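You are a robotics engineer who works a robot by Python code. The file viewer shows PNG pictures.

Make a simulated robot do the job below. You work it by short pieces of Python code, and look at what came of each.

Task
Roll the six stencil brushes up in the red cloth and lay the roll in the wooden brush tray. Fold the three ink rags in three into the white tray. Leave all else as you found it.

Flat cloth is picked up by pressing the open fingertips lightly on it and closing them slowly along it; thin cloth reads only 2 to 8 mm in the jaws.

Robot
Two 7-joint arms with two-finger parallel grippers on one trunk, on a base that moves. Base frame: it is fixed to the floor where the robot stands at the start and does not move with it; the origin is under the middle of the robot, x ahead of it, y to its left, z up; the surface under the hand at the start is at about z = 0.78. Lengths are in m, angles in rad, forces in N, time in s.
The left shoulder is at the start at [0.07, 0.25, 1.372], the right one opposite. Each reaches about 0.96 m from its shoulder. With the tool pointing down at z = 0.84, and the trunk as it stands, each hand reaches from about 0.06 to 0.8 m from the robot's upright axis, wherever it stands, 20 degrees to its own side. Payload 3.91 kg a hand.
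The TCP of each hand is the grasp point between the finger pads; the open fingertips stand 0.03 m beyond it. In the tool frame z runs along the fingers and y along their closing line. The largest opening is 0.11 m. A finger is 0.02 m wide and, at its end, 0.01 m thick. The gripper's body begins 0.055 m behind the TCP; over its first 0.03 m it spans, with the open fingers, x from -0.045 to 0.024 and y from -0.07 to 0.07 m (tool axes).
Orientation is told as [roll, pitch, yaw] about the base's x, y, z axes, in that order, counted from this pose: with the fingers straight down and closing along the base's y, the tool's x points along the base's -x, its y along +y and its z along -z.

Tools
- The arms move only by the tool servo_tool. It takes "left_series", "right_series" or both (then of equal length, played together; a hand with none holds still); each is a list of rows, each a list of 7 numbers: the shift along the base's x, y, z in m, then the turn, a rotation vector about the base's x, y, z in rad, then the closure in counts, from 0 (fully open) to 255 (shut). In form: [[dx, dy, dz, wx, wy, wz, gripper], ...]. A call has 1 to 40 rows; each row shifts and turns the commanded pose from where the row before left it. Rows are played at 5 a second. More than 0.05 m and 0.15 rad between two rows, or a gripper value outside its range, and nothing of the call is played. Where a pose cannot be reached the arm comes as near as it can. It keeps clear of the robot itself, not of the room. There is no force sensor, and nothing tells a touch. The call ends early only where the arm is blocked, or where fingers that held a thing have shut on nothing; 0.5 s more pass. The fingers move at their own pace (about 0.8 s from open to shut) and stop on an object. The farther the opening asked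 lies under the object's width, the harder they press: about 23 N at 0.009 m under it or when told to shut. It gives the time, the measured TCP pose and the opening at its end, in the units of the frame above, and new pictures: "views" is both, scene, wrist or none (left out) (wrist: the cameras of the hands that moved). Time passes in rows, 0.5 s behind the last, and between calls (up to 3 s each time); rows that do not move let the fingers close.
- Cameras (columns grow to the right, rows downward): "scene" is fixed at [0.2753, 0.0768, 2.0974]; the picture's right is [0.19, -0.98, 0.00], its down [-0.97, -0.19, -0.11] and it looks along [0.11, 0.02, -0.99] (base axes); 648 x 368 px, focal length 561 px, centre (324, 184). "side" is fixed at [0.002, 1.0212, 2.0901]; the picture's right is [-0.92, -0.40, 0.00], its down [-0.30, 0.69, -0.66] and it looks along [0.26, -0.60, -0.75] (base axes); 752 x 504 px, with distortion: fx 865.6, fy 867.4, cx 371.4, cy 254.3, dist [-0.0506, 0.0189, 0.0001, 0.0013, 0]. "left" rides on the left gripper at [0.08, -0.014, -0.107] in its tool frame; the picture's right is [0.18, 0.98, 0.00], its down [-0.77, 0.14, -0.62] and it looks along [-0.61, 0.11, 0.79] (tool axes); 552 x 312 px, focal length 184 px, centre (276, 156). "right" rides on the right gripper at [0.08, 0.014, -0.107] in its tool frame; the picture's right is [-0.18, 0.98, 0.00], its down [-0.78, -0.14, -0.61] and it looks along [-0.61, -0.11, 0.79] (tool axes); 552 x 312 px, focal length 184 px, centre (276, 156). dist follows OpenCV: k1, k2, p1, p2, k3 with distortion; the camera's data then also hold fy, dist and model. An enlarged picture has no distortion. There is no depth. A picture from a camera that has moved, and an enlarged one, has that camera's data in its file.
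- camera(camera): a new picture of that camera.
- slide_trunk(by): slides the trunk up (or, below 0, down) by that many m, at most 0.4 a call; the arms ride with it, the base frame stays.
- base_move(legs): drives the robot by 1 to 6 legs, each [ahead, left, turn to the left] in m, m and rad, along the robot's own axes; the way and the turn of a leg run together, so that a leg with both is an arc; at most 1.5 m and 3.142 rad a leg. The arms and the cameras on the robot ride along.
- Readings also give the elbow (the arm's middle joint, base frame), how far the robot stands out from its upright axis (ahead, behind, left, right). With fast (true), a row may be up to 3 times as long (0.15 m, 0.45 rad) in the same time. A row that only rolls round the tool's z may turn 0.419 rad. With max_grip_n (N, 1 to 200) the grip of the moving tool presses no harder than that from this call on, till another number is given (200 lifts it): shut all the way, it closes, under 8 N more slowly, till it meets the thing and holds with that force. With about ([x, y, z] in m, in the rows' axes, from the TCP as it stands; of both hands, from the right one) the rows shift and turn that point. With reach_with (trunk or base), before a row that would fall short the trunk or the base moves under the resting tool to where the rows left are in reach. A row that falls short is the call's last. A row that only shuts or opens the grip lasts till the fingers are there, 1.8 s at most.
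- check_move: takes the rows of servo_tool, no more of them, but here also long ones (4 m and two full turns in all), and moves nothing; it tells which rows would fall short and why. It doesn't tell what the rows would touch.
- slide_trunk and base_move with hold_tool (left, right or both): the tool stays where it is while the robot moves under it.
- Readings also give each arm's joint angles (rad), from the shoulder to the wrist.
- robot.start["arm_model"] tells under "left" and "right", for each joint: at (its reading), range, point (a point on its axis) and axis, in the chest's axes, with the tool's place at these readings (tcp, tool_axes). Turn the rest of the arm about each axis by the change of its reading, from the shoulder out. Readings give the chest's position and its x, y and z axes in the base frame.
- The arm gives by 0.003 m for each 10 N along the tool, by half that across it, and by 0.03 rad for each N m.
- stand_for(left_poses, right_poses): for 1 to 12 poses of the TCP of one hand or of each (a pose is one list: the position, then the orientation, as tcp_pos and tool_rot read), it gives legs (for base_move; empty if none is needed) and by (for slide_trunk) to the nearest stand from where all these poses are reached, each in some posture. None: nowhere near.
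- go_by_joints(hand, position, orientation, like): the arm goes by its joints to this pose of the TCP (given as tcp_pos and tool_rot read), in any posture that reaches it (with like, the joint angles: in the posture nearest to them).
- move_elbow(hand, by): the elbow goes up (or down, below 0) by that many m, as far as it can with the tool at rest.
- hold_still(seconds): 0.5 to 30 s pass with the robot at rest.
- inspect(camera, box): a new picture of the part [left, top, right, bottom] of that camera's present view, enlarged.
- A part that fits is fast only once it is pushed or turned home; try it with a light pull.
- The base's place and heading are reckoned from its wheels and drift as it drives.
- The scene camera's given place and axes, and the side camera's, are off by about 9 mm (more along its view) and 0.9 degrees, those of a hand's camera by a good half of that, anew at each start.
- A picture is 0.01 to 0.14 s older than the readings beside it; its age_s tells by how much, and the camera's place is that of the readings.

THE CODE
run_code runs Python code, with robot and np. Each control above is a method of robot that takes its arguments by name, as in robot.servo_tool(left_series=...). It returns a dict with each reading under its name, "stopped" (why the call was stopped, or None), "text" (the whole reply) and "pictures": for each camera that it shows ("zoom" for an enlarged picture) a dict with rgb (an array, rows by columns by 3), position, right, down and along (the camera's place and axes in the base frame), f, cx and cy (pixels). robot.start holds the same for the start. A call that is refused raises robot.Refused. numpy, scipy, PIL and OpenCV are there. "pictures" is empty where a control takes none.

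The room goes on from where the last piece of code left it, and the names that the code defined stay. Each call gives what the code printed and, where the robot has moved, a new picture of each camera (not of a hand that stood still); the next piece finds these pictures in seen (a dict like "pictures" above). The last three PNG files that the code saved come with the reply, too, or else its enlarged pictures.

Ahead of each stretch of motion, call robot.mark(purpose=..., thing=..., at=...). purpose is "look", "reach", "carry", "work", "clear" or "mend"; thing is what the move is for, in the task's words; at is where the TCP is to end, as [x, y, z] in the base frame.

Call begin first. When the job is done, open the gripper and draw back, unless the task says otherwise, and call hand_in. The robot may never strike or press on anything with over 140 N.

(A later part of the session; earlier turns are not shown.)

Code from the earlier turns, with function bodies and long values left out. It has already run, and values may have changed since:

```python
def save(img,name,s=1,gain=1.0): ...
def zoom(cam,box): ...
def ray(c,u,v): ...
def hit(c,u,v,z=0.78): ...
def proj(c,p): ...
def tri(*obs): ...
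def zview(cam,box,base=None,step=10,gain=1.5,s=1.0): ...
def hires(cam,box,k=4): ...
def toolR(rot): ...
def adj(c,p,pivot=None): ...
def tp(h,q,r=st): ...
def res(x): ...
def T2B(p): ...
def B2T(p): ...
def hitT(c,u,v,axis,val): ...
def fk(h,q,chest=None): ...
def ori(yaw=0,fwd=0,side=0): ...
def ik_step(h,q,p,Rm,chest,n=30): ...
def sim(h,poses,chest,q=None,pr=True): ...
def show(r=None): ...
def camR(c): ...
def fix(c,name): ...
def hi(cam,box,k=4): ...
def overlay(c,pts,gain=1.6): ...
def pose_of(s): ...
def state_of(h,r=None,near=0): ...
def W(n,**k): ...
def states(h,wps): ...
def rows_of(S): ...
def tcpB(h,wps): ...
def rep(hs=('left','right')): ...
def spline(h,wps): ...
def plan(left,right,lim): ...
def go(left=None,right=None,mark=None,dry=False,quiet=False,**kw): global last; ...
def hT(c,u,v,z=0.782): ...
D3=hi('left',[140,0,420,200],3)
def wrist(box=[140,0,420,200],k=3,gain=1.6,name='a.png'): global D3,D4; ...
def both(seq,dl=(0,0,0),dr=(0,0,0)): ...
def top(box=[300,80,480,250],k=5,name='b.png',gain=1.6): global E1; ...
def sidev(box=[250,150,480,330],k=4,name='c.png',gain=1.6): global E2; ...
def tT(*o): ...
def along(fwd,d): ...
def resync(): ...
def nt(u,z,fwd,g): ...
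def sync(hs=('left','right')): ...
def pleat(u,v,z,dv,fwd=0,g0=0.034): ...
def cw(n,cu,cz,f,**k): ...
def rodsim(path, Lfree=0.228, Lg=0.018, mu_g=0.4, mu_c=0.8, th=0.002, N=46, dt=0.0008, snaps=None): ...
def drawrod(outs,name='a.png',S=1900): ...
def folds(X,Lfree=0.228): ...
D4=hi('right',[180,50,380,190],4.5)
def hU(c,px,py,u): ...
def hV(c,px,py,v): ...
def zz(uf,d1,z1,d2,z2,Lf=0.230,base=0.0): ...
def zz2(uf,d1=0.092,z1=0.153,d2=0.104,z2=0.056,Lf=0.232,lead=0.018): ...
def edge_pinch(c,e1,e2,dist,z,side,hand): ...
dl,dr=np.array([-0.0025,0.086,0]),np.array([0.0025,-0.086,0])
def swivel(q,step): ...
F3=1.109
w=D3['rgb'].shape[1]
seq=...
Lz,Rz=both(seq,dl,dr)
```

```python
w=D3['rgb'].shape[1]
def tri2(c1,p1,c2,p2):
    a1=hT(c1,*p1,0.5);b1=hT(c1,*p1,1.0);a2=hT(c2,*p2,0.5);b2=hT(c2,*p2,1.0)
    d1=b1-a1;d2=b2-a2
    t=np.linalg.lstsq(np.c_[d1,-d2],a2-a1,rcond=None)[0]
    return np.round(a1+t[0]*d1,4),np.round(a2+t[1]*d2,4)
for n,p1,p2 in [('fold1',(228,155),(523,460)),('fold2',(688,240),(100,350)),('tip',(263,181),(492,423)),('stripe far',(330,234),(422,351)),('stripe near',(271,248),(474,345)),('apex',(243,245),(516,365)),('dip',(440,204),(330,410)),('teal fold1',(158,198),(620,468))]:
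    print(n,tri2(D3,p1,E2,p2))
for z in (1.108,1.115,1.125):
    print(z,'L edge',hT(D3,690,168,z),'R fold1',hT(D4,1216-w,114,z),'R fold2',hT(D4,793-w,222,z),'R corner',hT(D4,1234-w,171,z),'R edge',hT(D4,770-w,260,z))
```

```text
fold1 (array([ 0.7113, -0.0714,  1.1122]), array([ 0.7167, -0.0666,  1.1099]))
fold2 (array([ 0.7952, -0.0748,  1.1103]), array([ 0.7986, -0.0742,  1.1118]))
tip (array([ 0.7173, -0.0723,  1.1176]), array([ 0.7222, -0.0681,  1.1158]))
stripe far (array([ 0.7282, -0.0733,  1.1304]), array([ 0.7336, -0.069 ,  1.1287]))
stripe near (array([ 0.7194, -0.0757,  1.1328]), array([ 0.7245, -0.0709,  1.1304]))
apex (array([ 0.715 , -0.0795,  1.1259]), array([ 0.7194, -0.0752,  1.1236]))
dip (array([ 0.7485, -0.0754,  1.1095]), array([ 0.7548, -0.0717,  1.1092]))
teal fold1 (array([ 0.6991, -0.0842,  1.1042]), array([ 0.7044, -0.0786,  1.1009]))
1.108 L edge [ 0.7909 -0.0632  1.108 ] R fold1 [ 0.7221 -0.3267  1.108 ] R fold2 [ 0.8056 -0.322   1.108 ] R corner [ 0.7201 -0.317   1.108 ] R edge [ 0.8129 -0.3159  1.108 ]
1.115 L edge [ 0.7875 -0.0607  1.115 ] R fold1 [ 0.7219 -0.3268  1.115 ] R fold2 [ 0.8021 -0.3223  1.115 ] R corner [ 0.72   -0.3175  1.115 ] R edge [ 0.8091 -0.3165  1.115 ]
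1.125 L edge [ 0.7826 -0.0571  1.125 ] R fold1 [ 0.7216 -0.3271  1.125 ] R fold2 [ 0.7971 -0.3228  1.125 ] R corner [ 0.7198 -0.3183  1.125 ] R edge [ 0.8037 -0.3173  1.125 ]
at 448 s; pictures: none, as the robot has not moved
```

```python
go(left=[W(3,u=0.741,z=1.128,fwd=2.5),W(3,u=0.746,z=1.115,fwd=1)],right=[W(3,u=0.742,z=1.127,fwd=2.5),W(3,u=0.746,z=1.115,fwd=1)],mark=('work','orange ink rag'))
wrist([200,40,360,150],4.8,1.8)
sidev([170,70,250,130],10)
```

```text
t=449.4 left tip [ 0.7493 -0.1083  1.1155] ang [-90.2   1.3  -7.8] open 0.0025 err mm [ 3.3 -1.3  0.5] elbow [0.46 0.16 1.34] q [ 1.46 -0.28 -1.24  0.33  1.27 -1.47 -0.83] chest 1.3755
t=449.4 right tip [ 0.7461 -0.279   1.1142] ang [ 90.    0.8 -10.9] open 0.0025 err mm [ 0.1  0.  -0.8] elbow [ 0.38 -0.24  1.23] q [ 1.16  0.11 -0.38  0.8   0.21 -1.88 -1.6 ] chest 1.3755
at 449 s; pictures: scene, right, left, side, a.png, c.png
```

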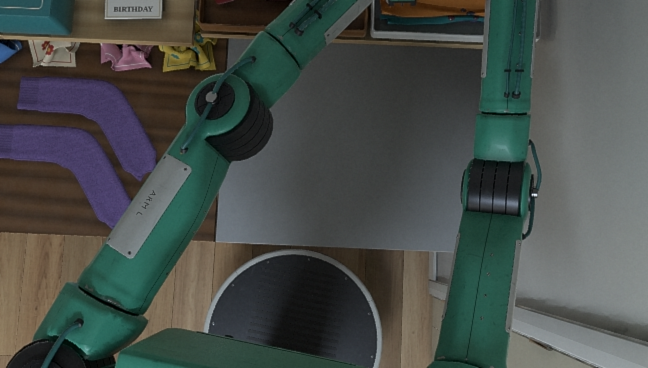

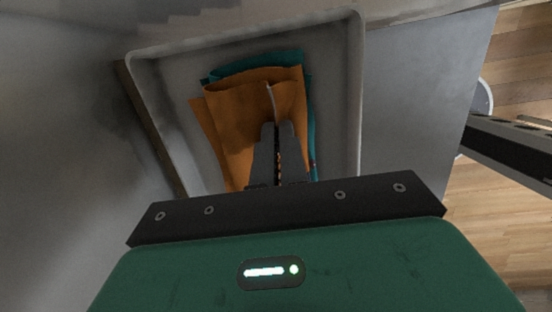

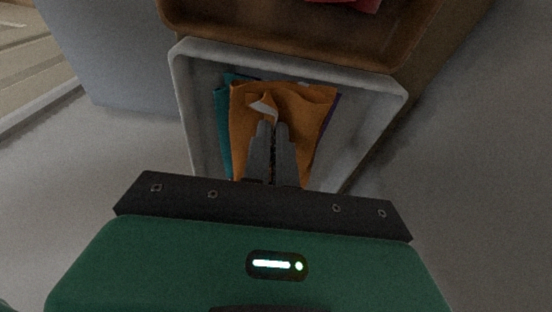

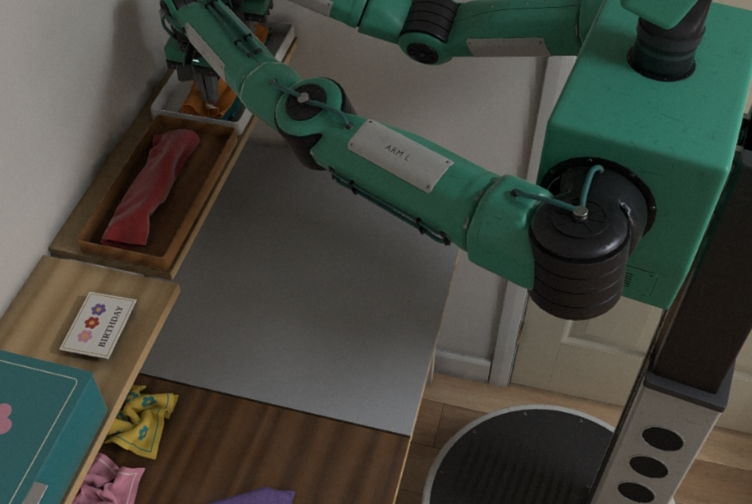

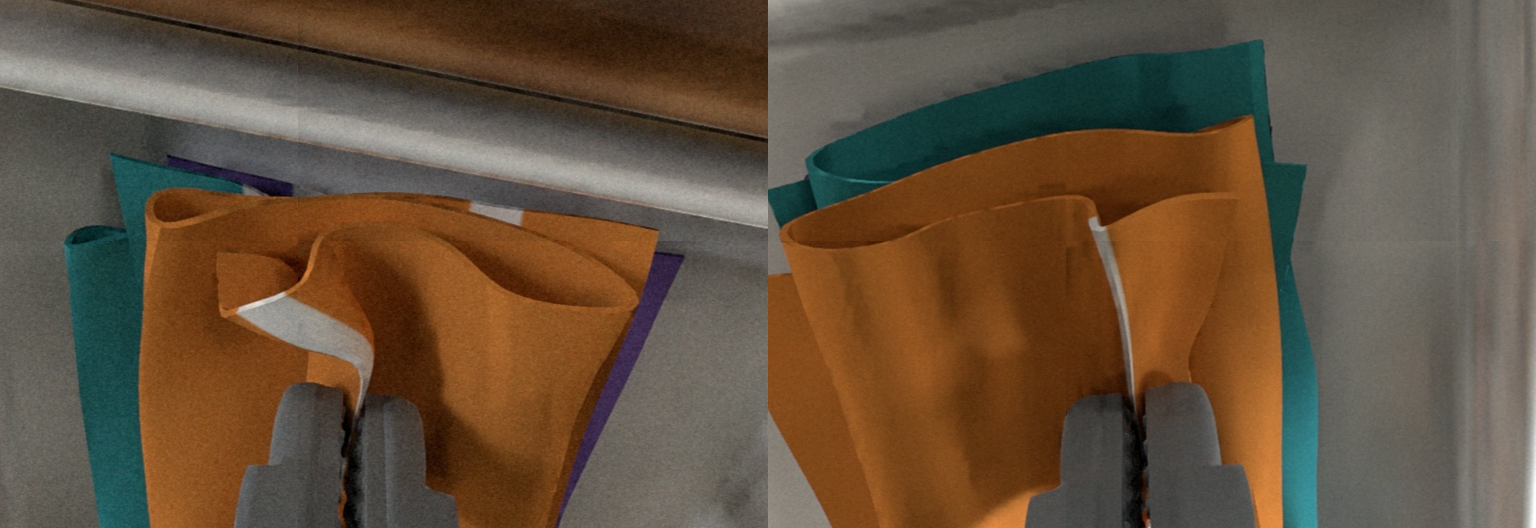

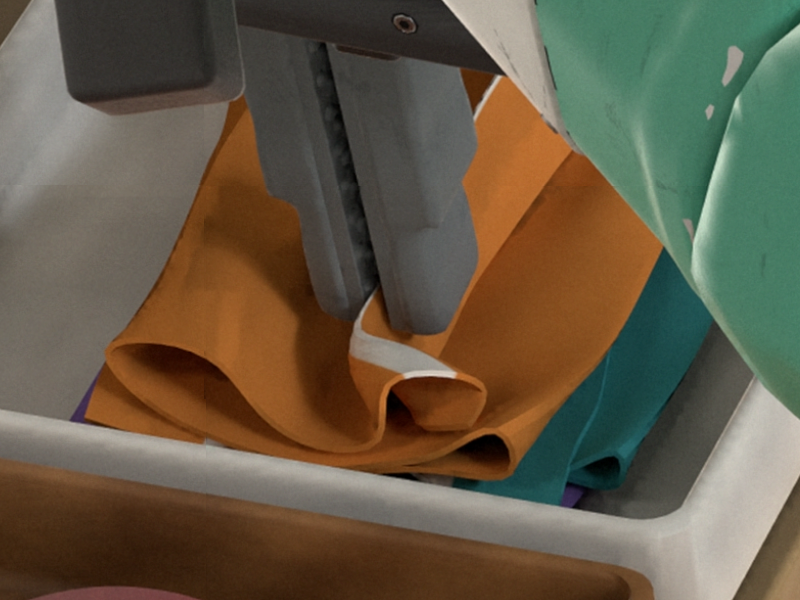

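```python
go(left=[W(4,u=0.743,z=1.133,fwd=0.3)],right=[W(4,u=0.746,z=1.105,fwd=0.3)],mark=('mend','orange ink rag','left'))
wrist([200,40,360,150],4.8,1.8)
sidev([170,70,250,130],10)
```

```text
t=451.1 left tip [ 0.7462 -0.1083  1.1336] ang [-90.2   0.3  -8.2] open 0.0025 err mm [ 3.2 -1.3  0.6] elbow [0.46 0.17 1.35] q [ 1.48 -0.27 -1.22  0.34  1.28 -1.51 -0.82] chest 1.3755
t=451.1 right tip [ 0.7466 -0.2785  1.1044] ang [ 90.    0.3 -11.1] open 0.0025 err mm [ 0.6  0.5 -0.6] elbow [ 0.38 -0.24  1.23] q [ 1.16  0.1  -0.39  0.78  0.21 -1.87 -1.6 ] chest 1.3755
at 451 s; pictures: scene, right, left, side, a.png, c.png
```

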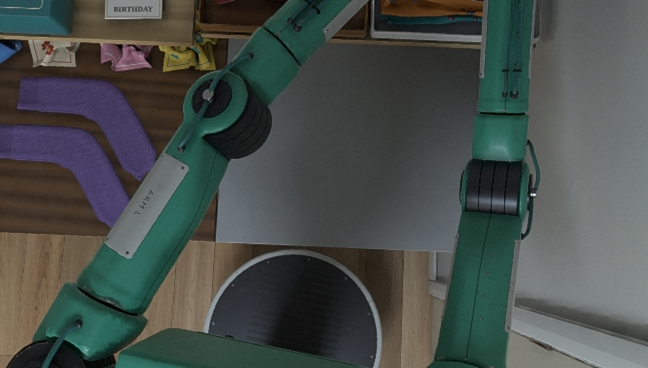

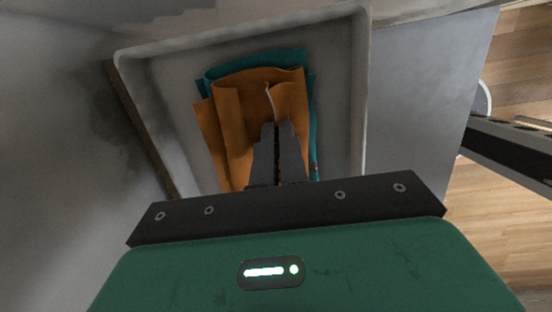

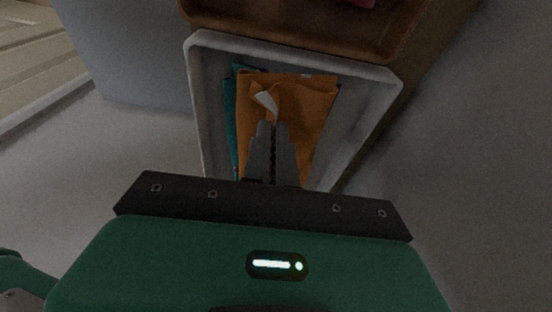

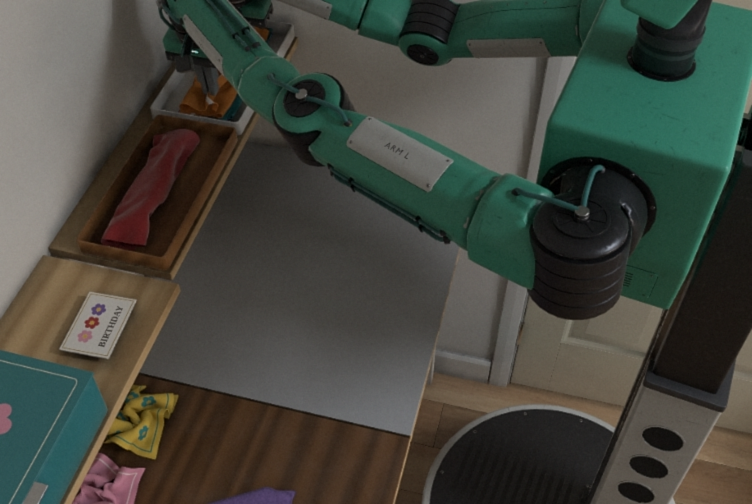

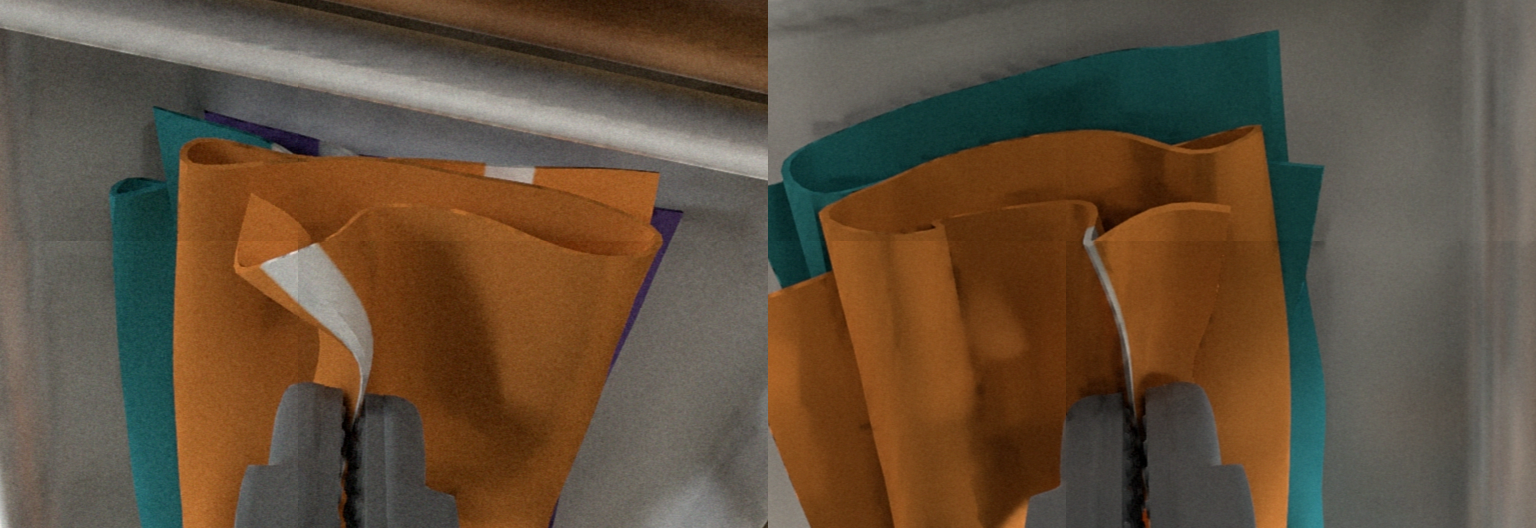

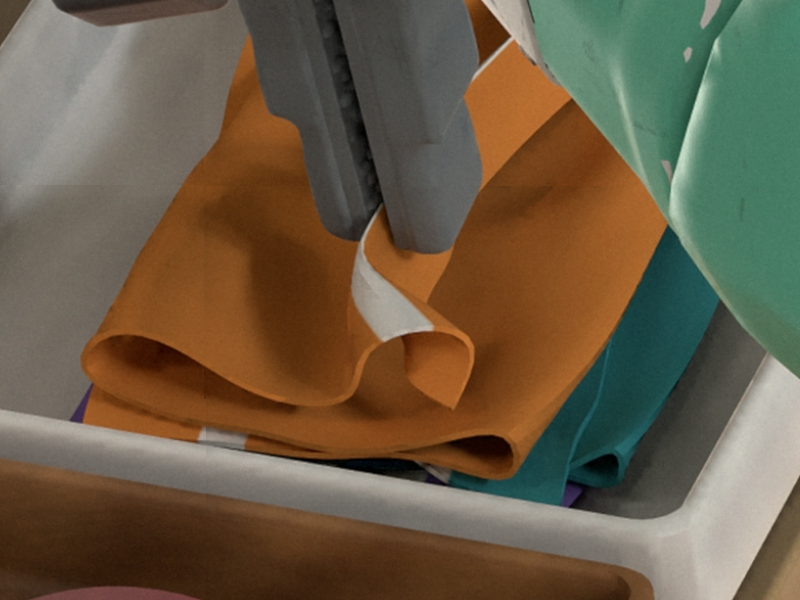

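```python
go(left=[W(1,dz=0.0),W(6,g=0.036,du=-0.004)],right=[W(1,z=1.1028),W(6,g=0.034,du=-0.005)],mark=('clear','orange ink rag'))
wrist([200,40,360,150],4.8,1.8)
sidev([170,70,250,130],10)
```

```text
t=453.3 left tip [ 0.7397 -0.1057  1.134 ] ang [-90.1   0.3  -7.8] open 0.036 err mm [0.7 1.3 1. ] elbow [0.46 0.18 1.34] q [ 1.46 -0.22 -1.22  0.45  1.27 -1.53 -0.76] chest 1.3757
t=453.3 right tip [ 0.7421 -0.2792  1.1032] ang [ 89.9   0.4 -10.9] open 0.0338 err mm [ 1.1 -0.2  0.4] elbow [ 0.38 -0.24  1.23] q [ 1.14  0.11 -0.38  0.82  0.21 -1.88 -1.59] chest 1.3757
at 453 s; pictures: scene, right, left, side, a.png, c.png
```

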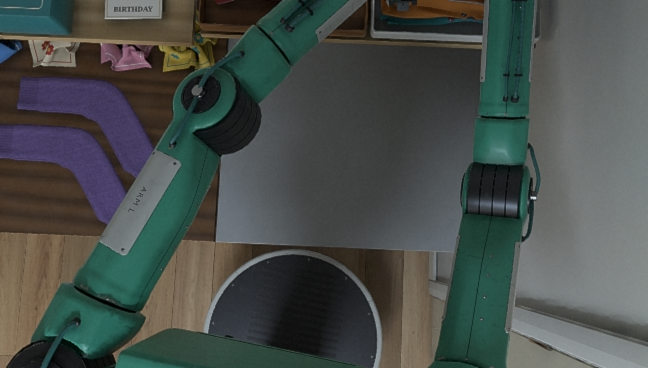

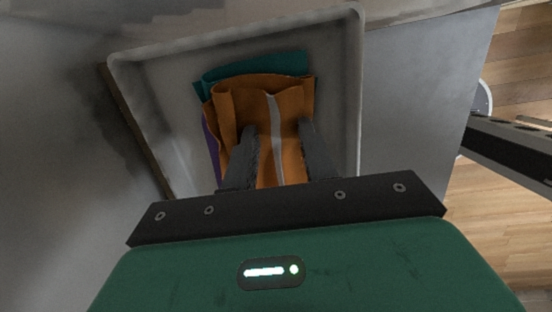

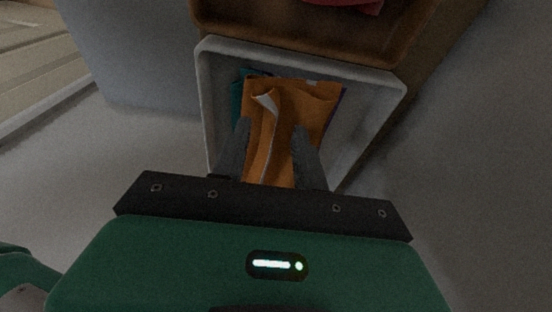

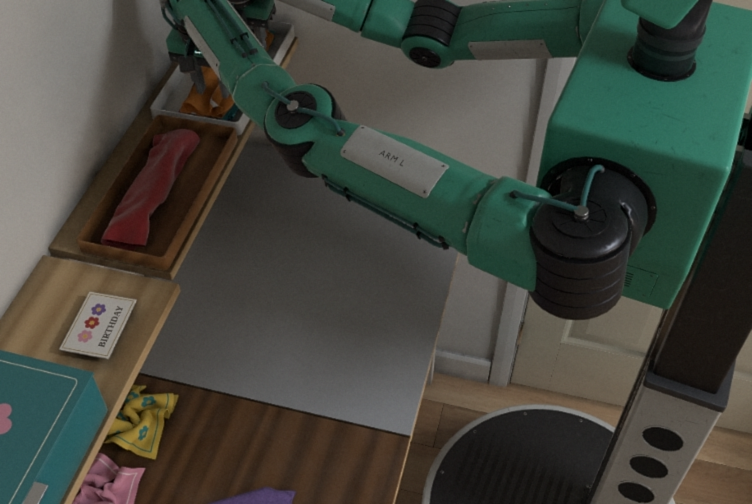

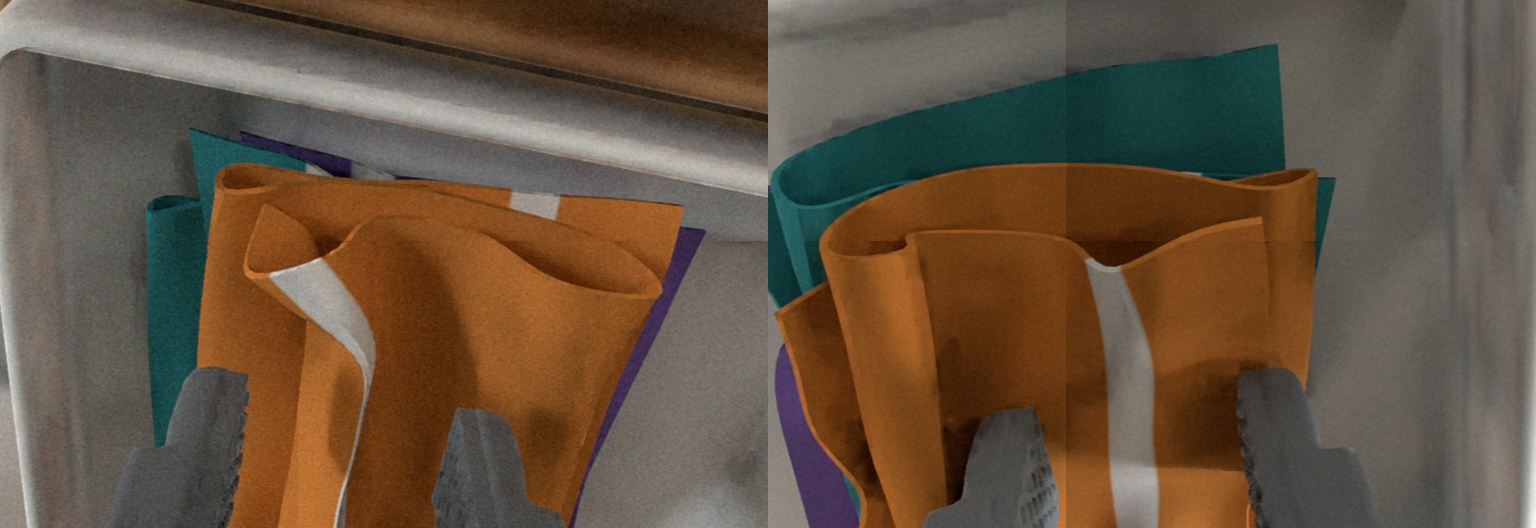

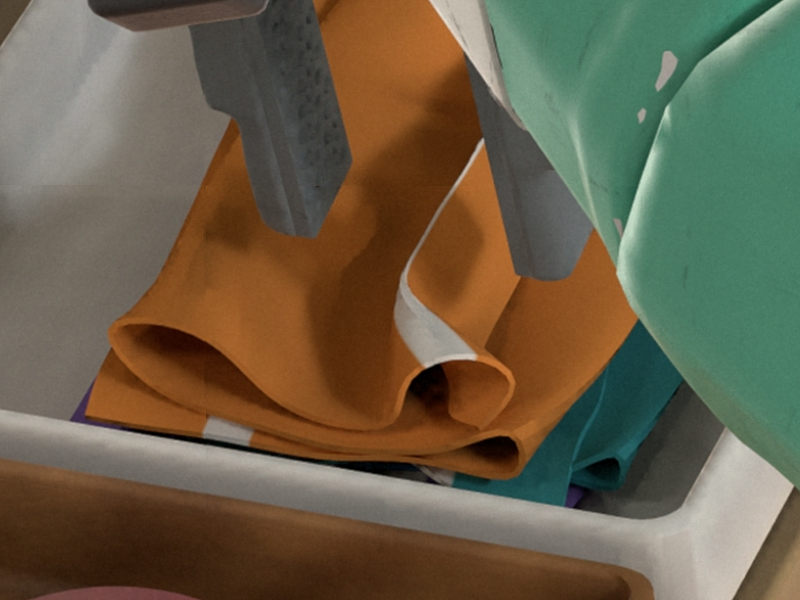

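```python
w=D3['rgb'].shape[1]
for n,p1,p2 in [('fold1',(216,175),(523,460)),('fold2',(661,290),(110,335)),('tip',(263,205),(490,428)),('stripe far',(323,259),(421,364)),('stripe near',(271,274),(475,358)),('apex',(245,270),(514,380)),('dip',(400,218),(365,428)),('kink',(370,365),(402,285)),('edge',(683,206),(86,414))]:
    print(n,tri2(D3,p1,E2,p2))
for z in (1.108,1.114):
    print(z,'flap edge',[hT(D3,*p,z) for p in [(304,340),(297,420),(283,510)]],[hT(E2,*p,z) for p in [(482,340),(520,280)]])
    print(z,'R fold1',hT(D4,1315-w,170,z),'R fold2',hT(D4,821-w,243,z),'R corner',hT(D4,1262-w,218,z),'R edge',hT(D4,777-w,313,z),'pleat',hT(D4,915-w,240,z))
wrist([170,30,390,200],3.5,1.8)
sidev([130,0,310,150],5)
top([350,0,560,60],4.5)
```

```text
fold1 (array([ 0.7121, -0.0726,  1.112 ]), array([ 0.7172, -0.0674,  1.1091]))
fold2 (array([ 0.7939, -0.0798,  1.1108]), array([ 0.7984, -0.0783,  1.112 ]))
tip (array([ 0.7204, -0.0756,  1.1136]), array([ 0.7245, -0.0715,  1.1115]))
stripe far (array([ 0.7315, -0.0778,  1.1244]), array([ 0.7364, -0.0731,  1.122 ]))
stripe near (array([ 0.7234, -0.0816,  1.125 ]), array([ 0.7278, -0.0768,  1.1222]))
apex (array([ 0.7186, -0.0854,  1.1184]), array([ 0.7229, -0.0805,  1.1154]))
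dip (array([ 0.7444, -0.077 ,  1.1063]), array([ 0.7495, -0.0732,  1.105 ]))
kink (array([ 0.7426, -0.0956,  1.1258]), array([ 0.7468, -0.0912,  1.1233]))
edge (array([ 0.7947, -0.0674,  1.1025]), array([ 0.7993, -0.066 ,  1.1038]))
1.108 flap edge [array([ 0.7305, -0.1041,  1.108 ]), array([ 0.7315, -0.1239,  1.108 ]), array([ 0.7313, -0.1507,  1.108 ])] [array([ 0.7365, -0.0977,  1.108 ]), array([ 0.736, -0.115,  1.108])]
1.108 R fold1 [ 0.7102 -0.3177  1.108 ] R fold2 [ 0.787  -0.3204  1.108 ] R corner [ 0.7187 -0.3124  1.108 ] R edge [ 0.7979 -0.3113  1.108 ] pleat [ 0.7722 -0.3183  1.108 ]
1.114 flap edge [array([ 0.7305, -0.1002,  1.114 ]), array([ 0.7314, -0.1193,  1.114 ]), array([ 0.7312, -0.145 ,  1.114 ])] [array([ 0.7331, -0.0909,  1.114 ]), array([ 0.7325, -0.1082,  1.114 ])]
1.114 R fold1 [ 0.711  -0.3183  1.114 ] R fold2 [ 0.7846 -0.3208  1.114 ] R corner [ 0.7191 -0.3132  1.114 ] R edge [ 0.795  -0.3121  1.114 ] pleat [ 0.7703 -0.3188  1.114 ]
at 453 s; pictures: a.png, c.png, b.png
```

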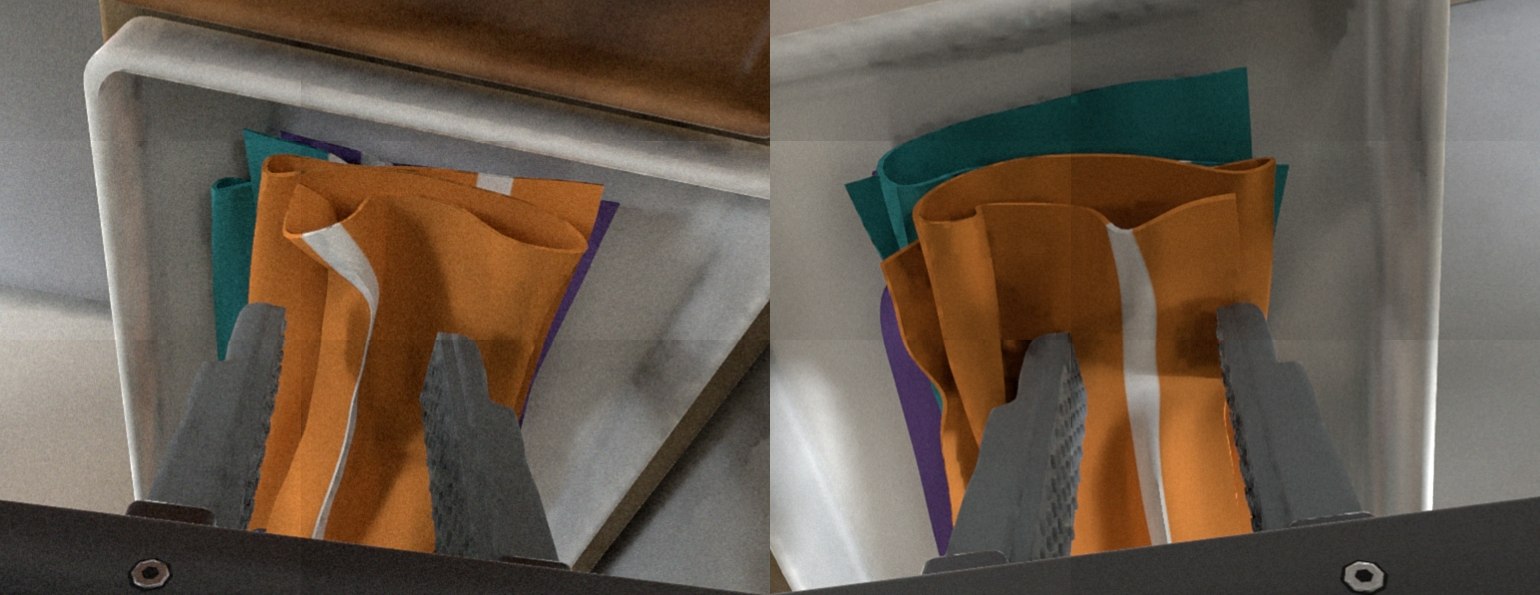

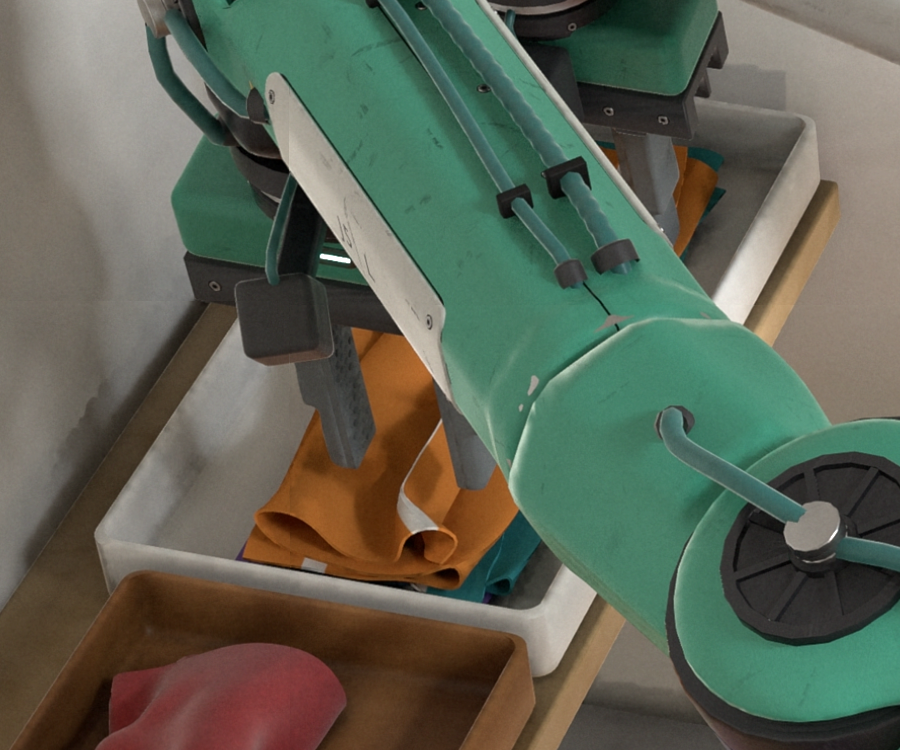

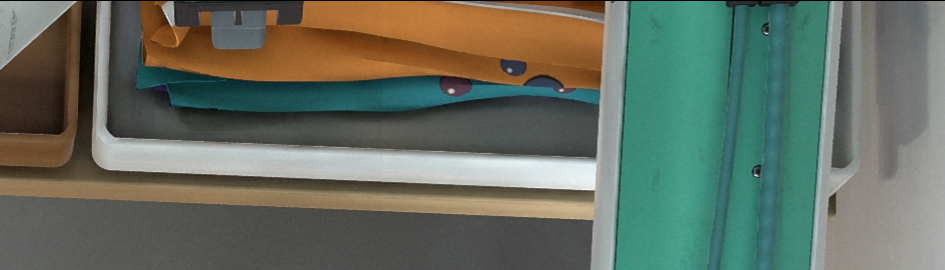

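```python
go(left=[W(3,u=0.7425,v=-0.107,z=1.128,g=0.012),W(4,z=1.1035)],mark=('mend','orange ink rag'))
wrist([200,40,360,150],4.8,1.8)
sidev([170,70,250,130],10)
```

```text
t=455.3 left tip [ 0.7435 -0.1071  1.1044] ang [-90.2   0.1  -7.9] open 0.012 err mm [ 1.  -0.1  0.9] elbow [0.46 0.17 1.33] q [ 1.44 -0.26 -1.22  0.35  1.26 -1.48 -0.82] chest 1.3754
at 455 s; pictures: scene, left, side, a.png, c.png
```

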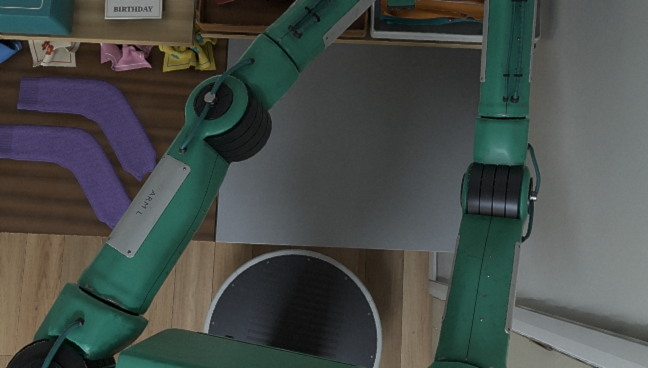

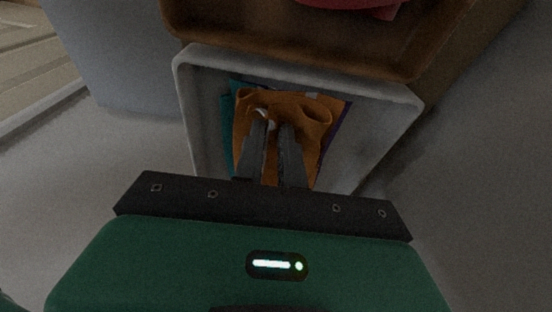

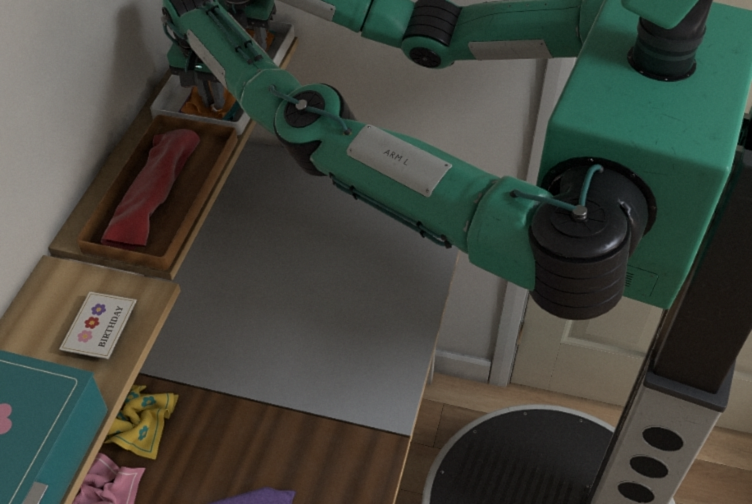

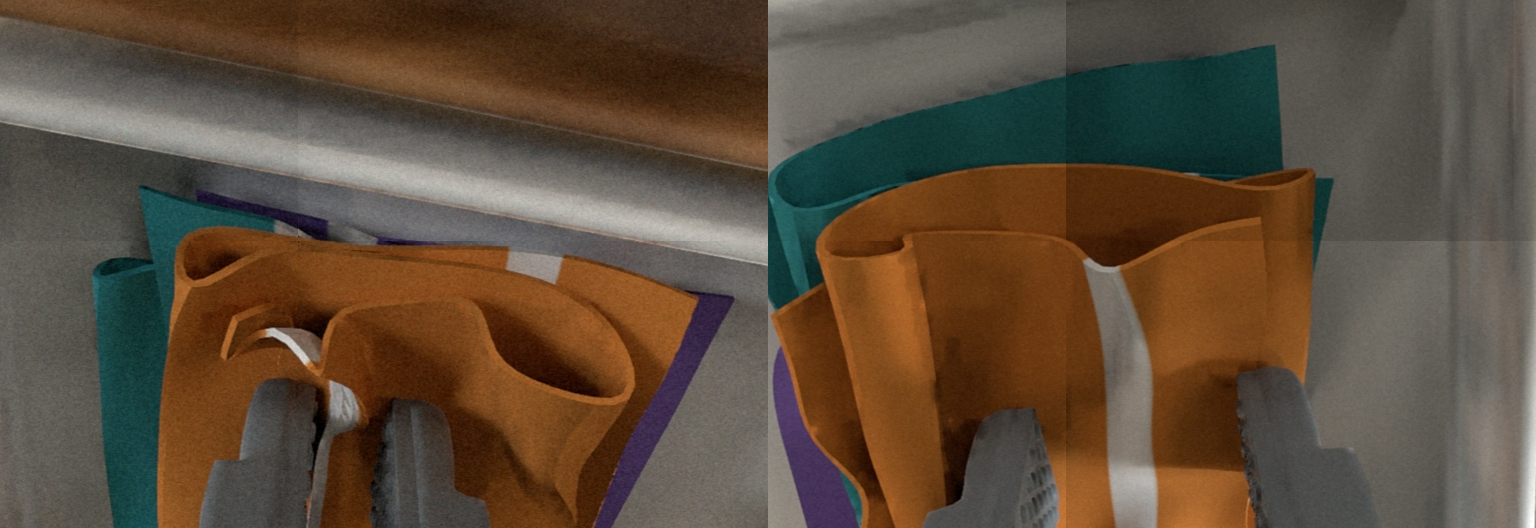

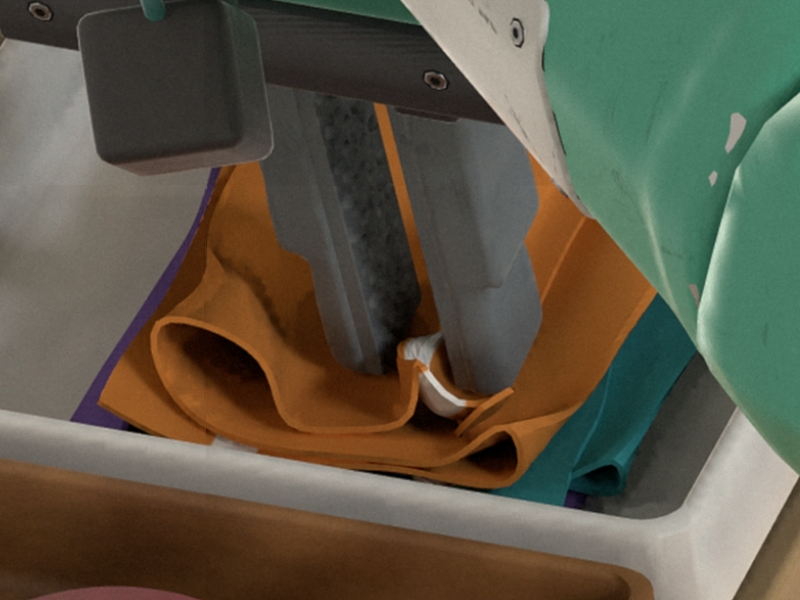

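```python
go(left=[W(6,g=0.031,du=-0.007,z=1.104)],mark=('mend','orange ink rag'))
wrist([200,40,360,150],4.8,1.8)
sidev([170,70,250,130],10)
```

```text
t=457.5 left tip [ 0.7365 -0.1077  1.1048] ang [-90.1   0.3  -8.1] open 0.03 err mm [ 1.  -0.7  0.8] elbow [0.46 0.18 1.32] q [ 1.42 -0.22 -1.22  0.46  1.25 -1.49 -0.76] chest 1.3755
at 458 s; pictures: scene, left, side, a.png, c.png
```

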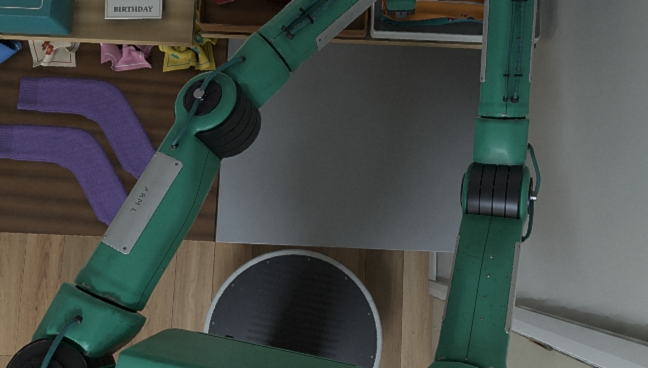

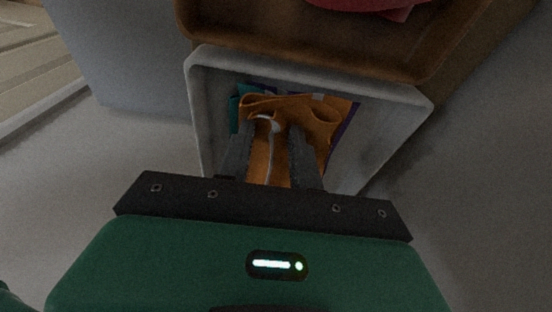

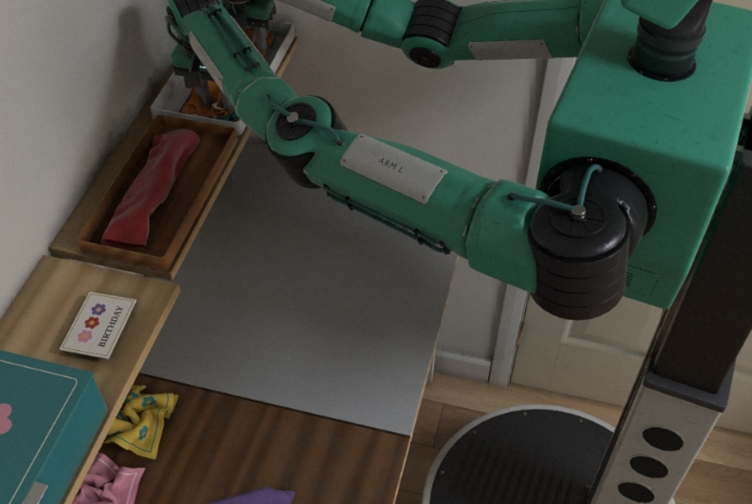

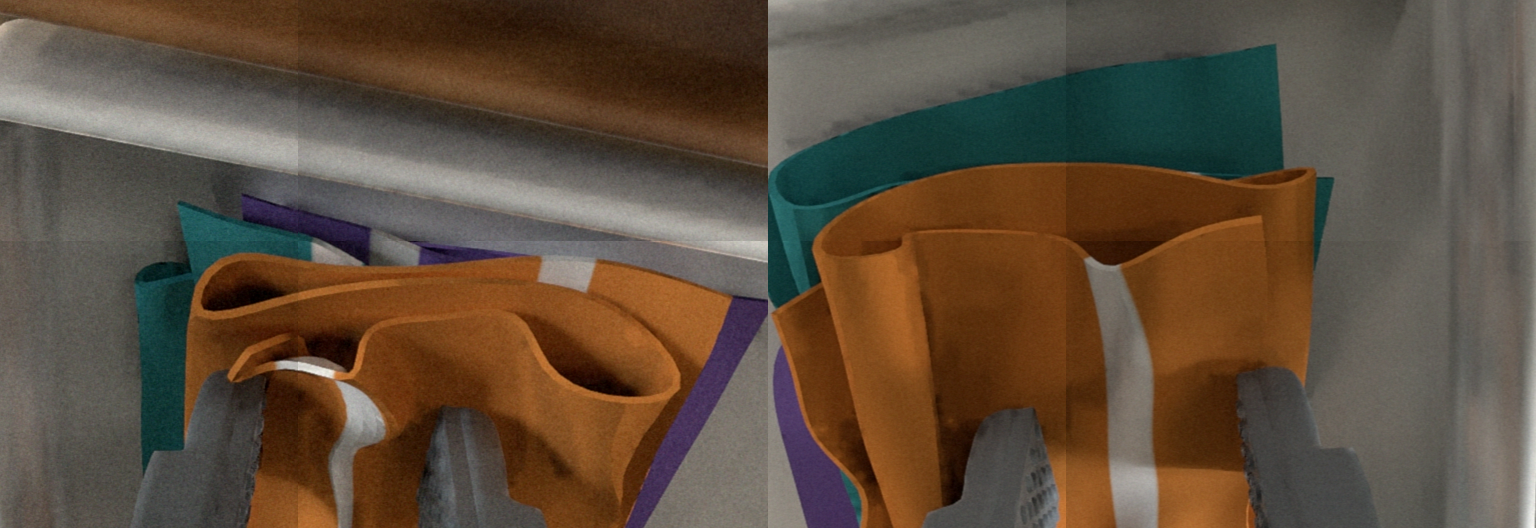

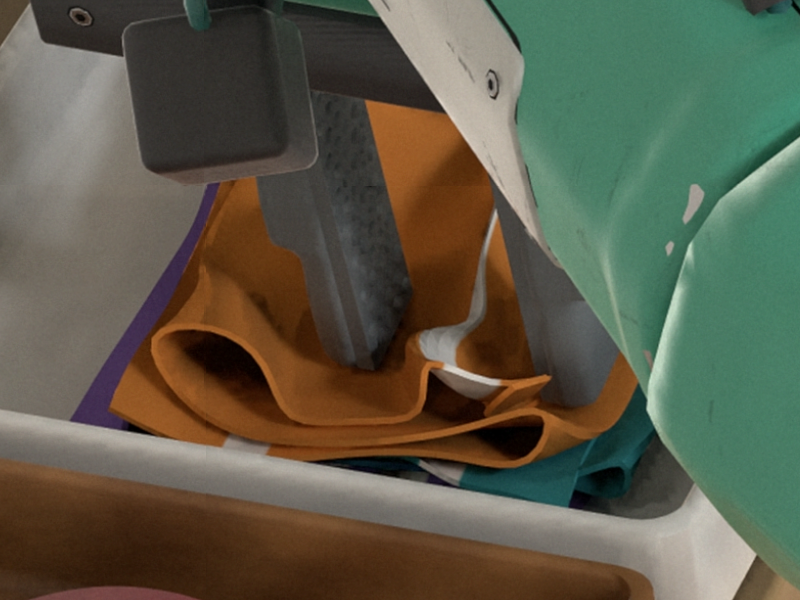

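```python
go(left=[W(3,z=1.142,du=-0.002,g=0.034,fwd=4),W(4,u=0.712,z=1.182,fwd=22)],right=[W(3,z=1.142,du=-0.002,g=0.036,fwd=5),W(4,u=0.717,z=1.182,fwd=23)],mark=('clear','orange ink rag'))
wrist([190,20,380,190],4,1.8)
sidev([150,0,310,140],6)
```

```text
t=460.2 left tip [ 0.7126 -0.1067  1.1828] ang [-90.   22.1  -7.9] open 0.033 err mm [0.6 0.3 0.8] elbow [0.49 0.27 1.34] q [ 1.46  0.01 -1.35  1.12  1.06 -1.46 -0.34] chest 1.3759
t=460.2 right tip [ 0.7172 -0.2793  1.181 ] ang [ 90.   22.8 -11. ] open 0.034 err mm [ 0.2 -0.3 -1. ] elbow [ 0.33 -0.27  1.16] q [ 0.95  0.2  -0.29  1.4   0.2  -1.88 -1.51] chest 1.3759
at 460 s; pictures: scene, right, left, side, a.png, c.png
```

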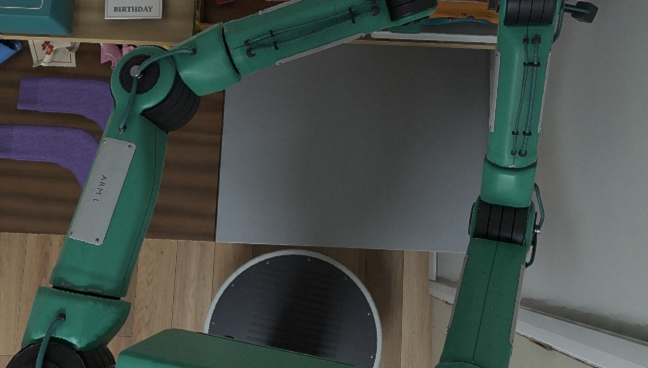

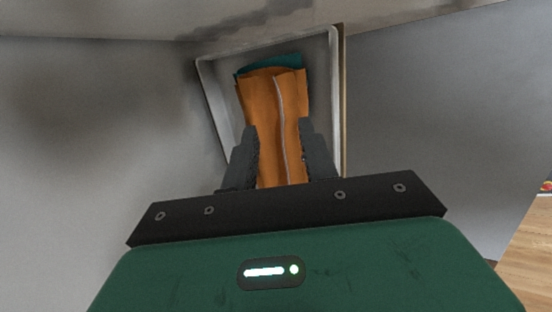

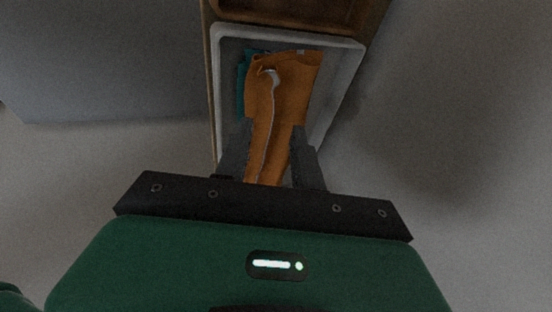

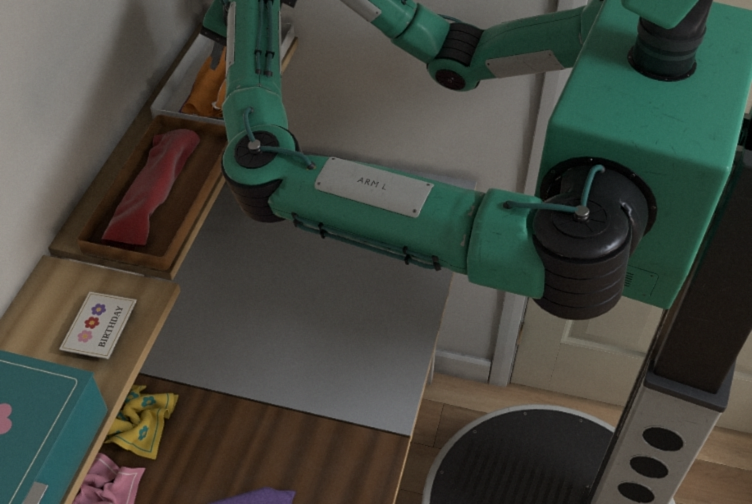

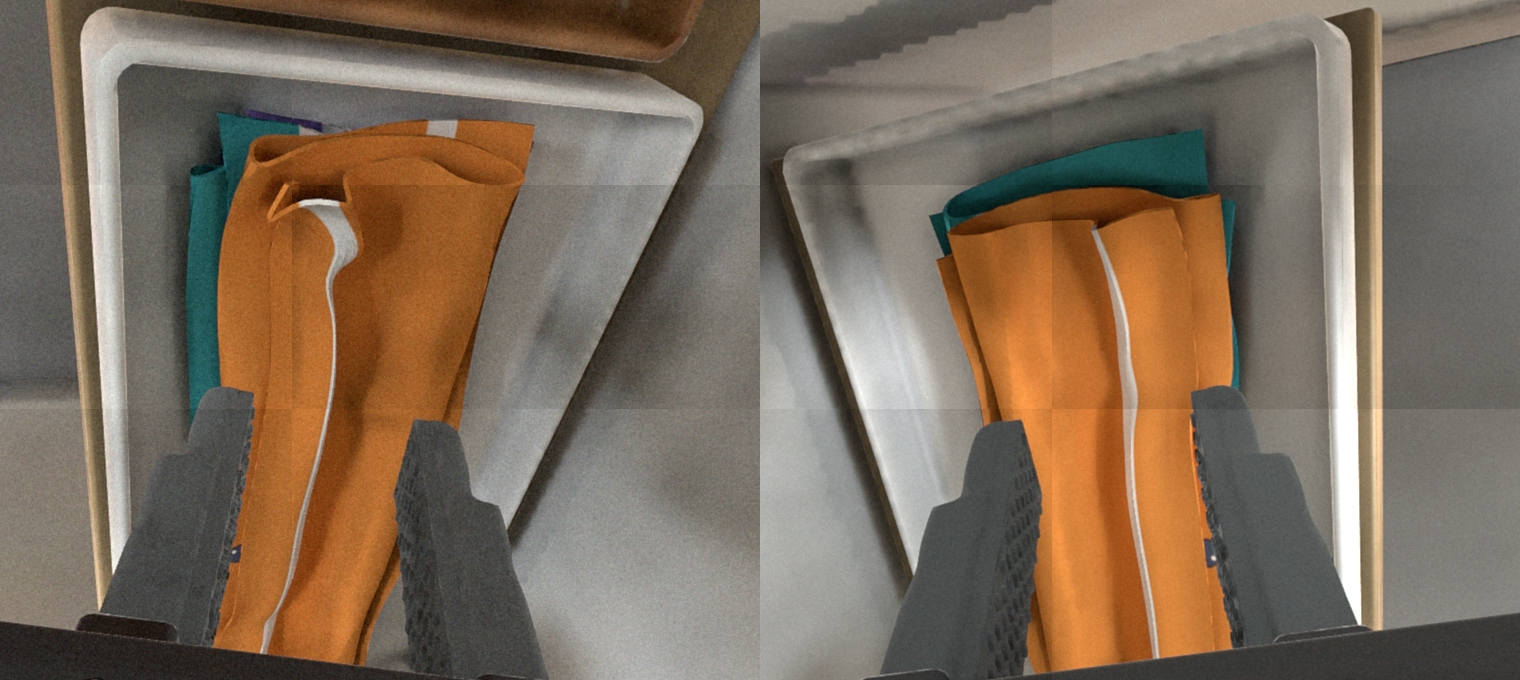

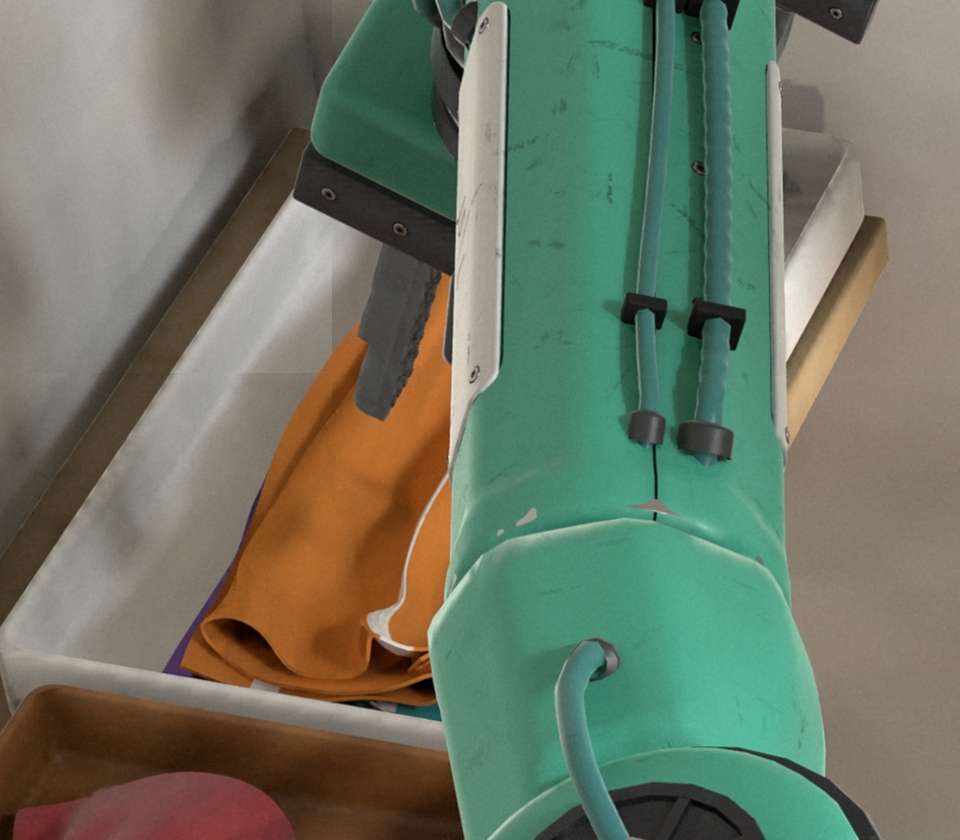

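```python
w=D3['rgb'].shape[1]
z=1.113
for n,pts in [('L fold1',[(250,150),(220,300),(220,380)]),('L free',[(270,240),(268,330),(255,480)]),('L stripe',[(340,250),(333,330),(318,480)]),('L fold2',[(522,178),(485,290),(445,410)]),('L edge',[(532,125),(470,340)])]:
    print(n,[np.round(hT(D3,*p,z),3)[:2].tolist() for p in pts])
for n,pts in [('R fold1',[(1220,195),(1230,300),(1232,380)]),('R free',[(1172,209),(1190,300),(1195,400)]),('R stripe',[(1097,232),(1122,330),(1130,480)]),('R fold2',[(948,235),(975,330),(998,410)]),('R edge',[(937,260),(980,400)])]:
    print(n,[np.round(hT(D4,p[0]-w,p[1],z),3)[:2].tolist() for p in pts])
print('kink',tri2(D3,(360,240),E2,(368,620)),'stripe',tri2(D3,(345,200),E2,(376,640)))
```

```text
L fold1 [[0.712, -0.074], [0.707, -0.113], [0.709, -0.139]]
L free [[0.72, -0.096], [0.722, -0.123], [0.724, -0.183]]
L stripe [[0.74, -0.099], [0.743, -0.124], [0.748, -0.186]]
L fold2 [[0.792, -0.077], [0.793, -0.112], [0.793, -0.159]]
L edge [[0.79, -0.064], [0.793, -0.13]]
R fold1 [[0.711, -0.32], [0.711, -0.294], [0.712, -0.272]]
R free [[0.724, -0.319], [0.722, -0.295], [0.724, -0.267]]
R stripe [[0.747, -0.316], [0.744, -0.289], [0.75, -0.241]]
R fold2 [[0.797, -0.322], [0.796, -0.293], [0.795, -0.266]]
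R edge [[0.804, -0.315], [0.801, -0.27]]
kink (array([ 0.75  , -0.0997,  1.1049]), array([ 0.7507, -0.0996,  1.1052])) stripe (array([ 0.741 , -0.0864,  1.1095]), array([ 0.7422, -0.0862,  1.1099]))
at 460 s; pictures: none, as the robot has not moved
```

```python
D5=hi('left',[235,35,335,105],9);save(D5['rgb'],'a.png',1,1.9)
sidev([175,85,230,125],14)
top([350,0,560,60],4.5)
```

```text
at 460 s; pictures: a.png, c.png, b.png
```

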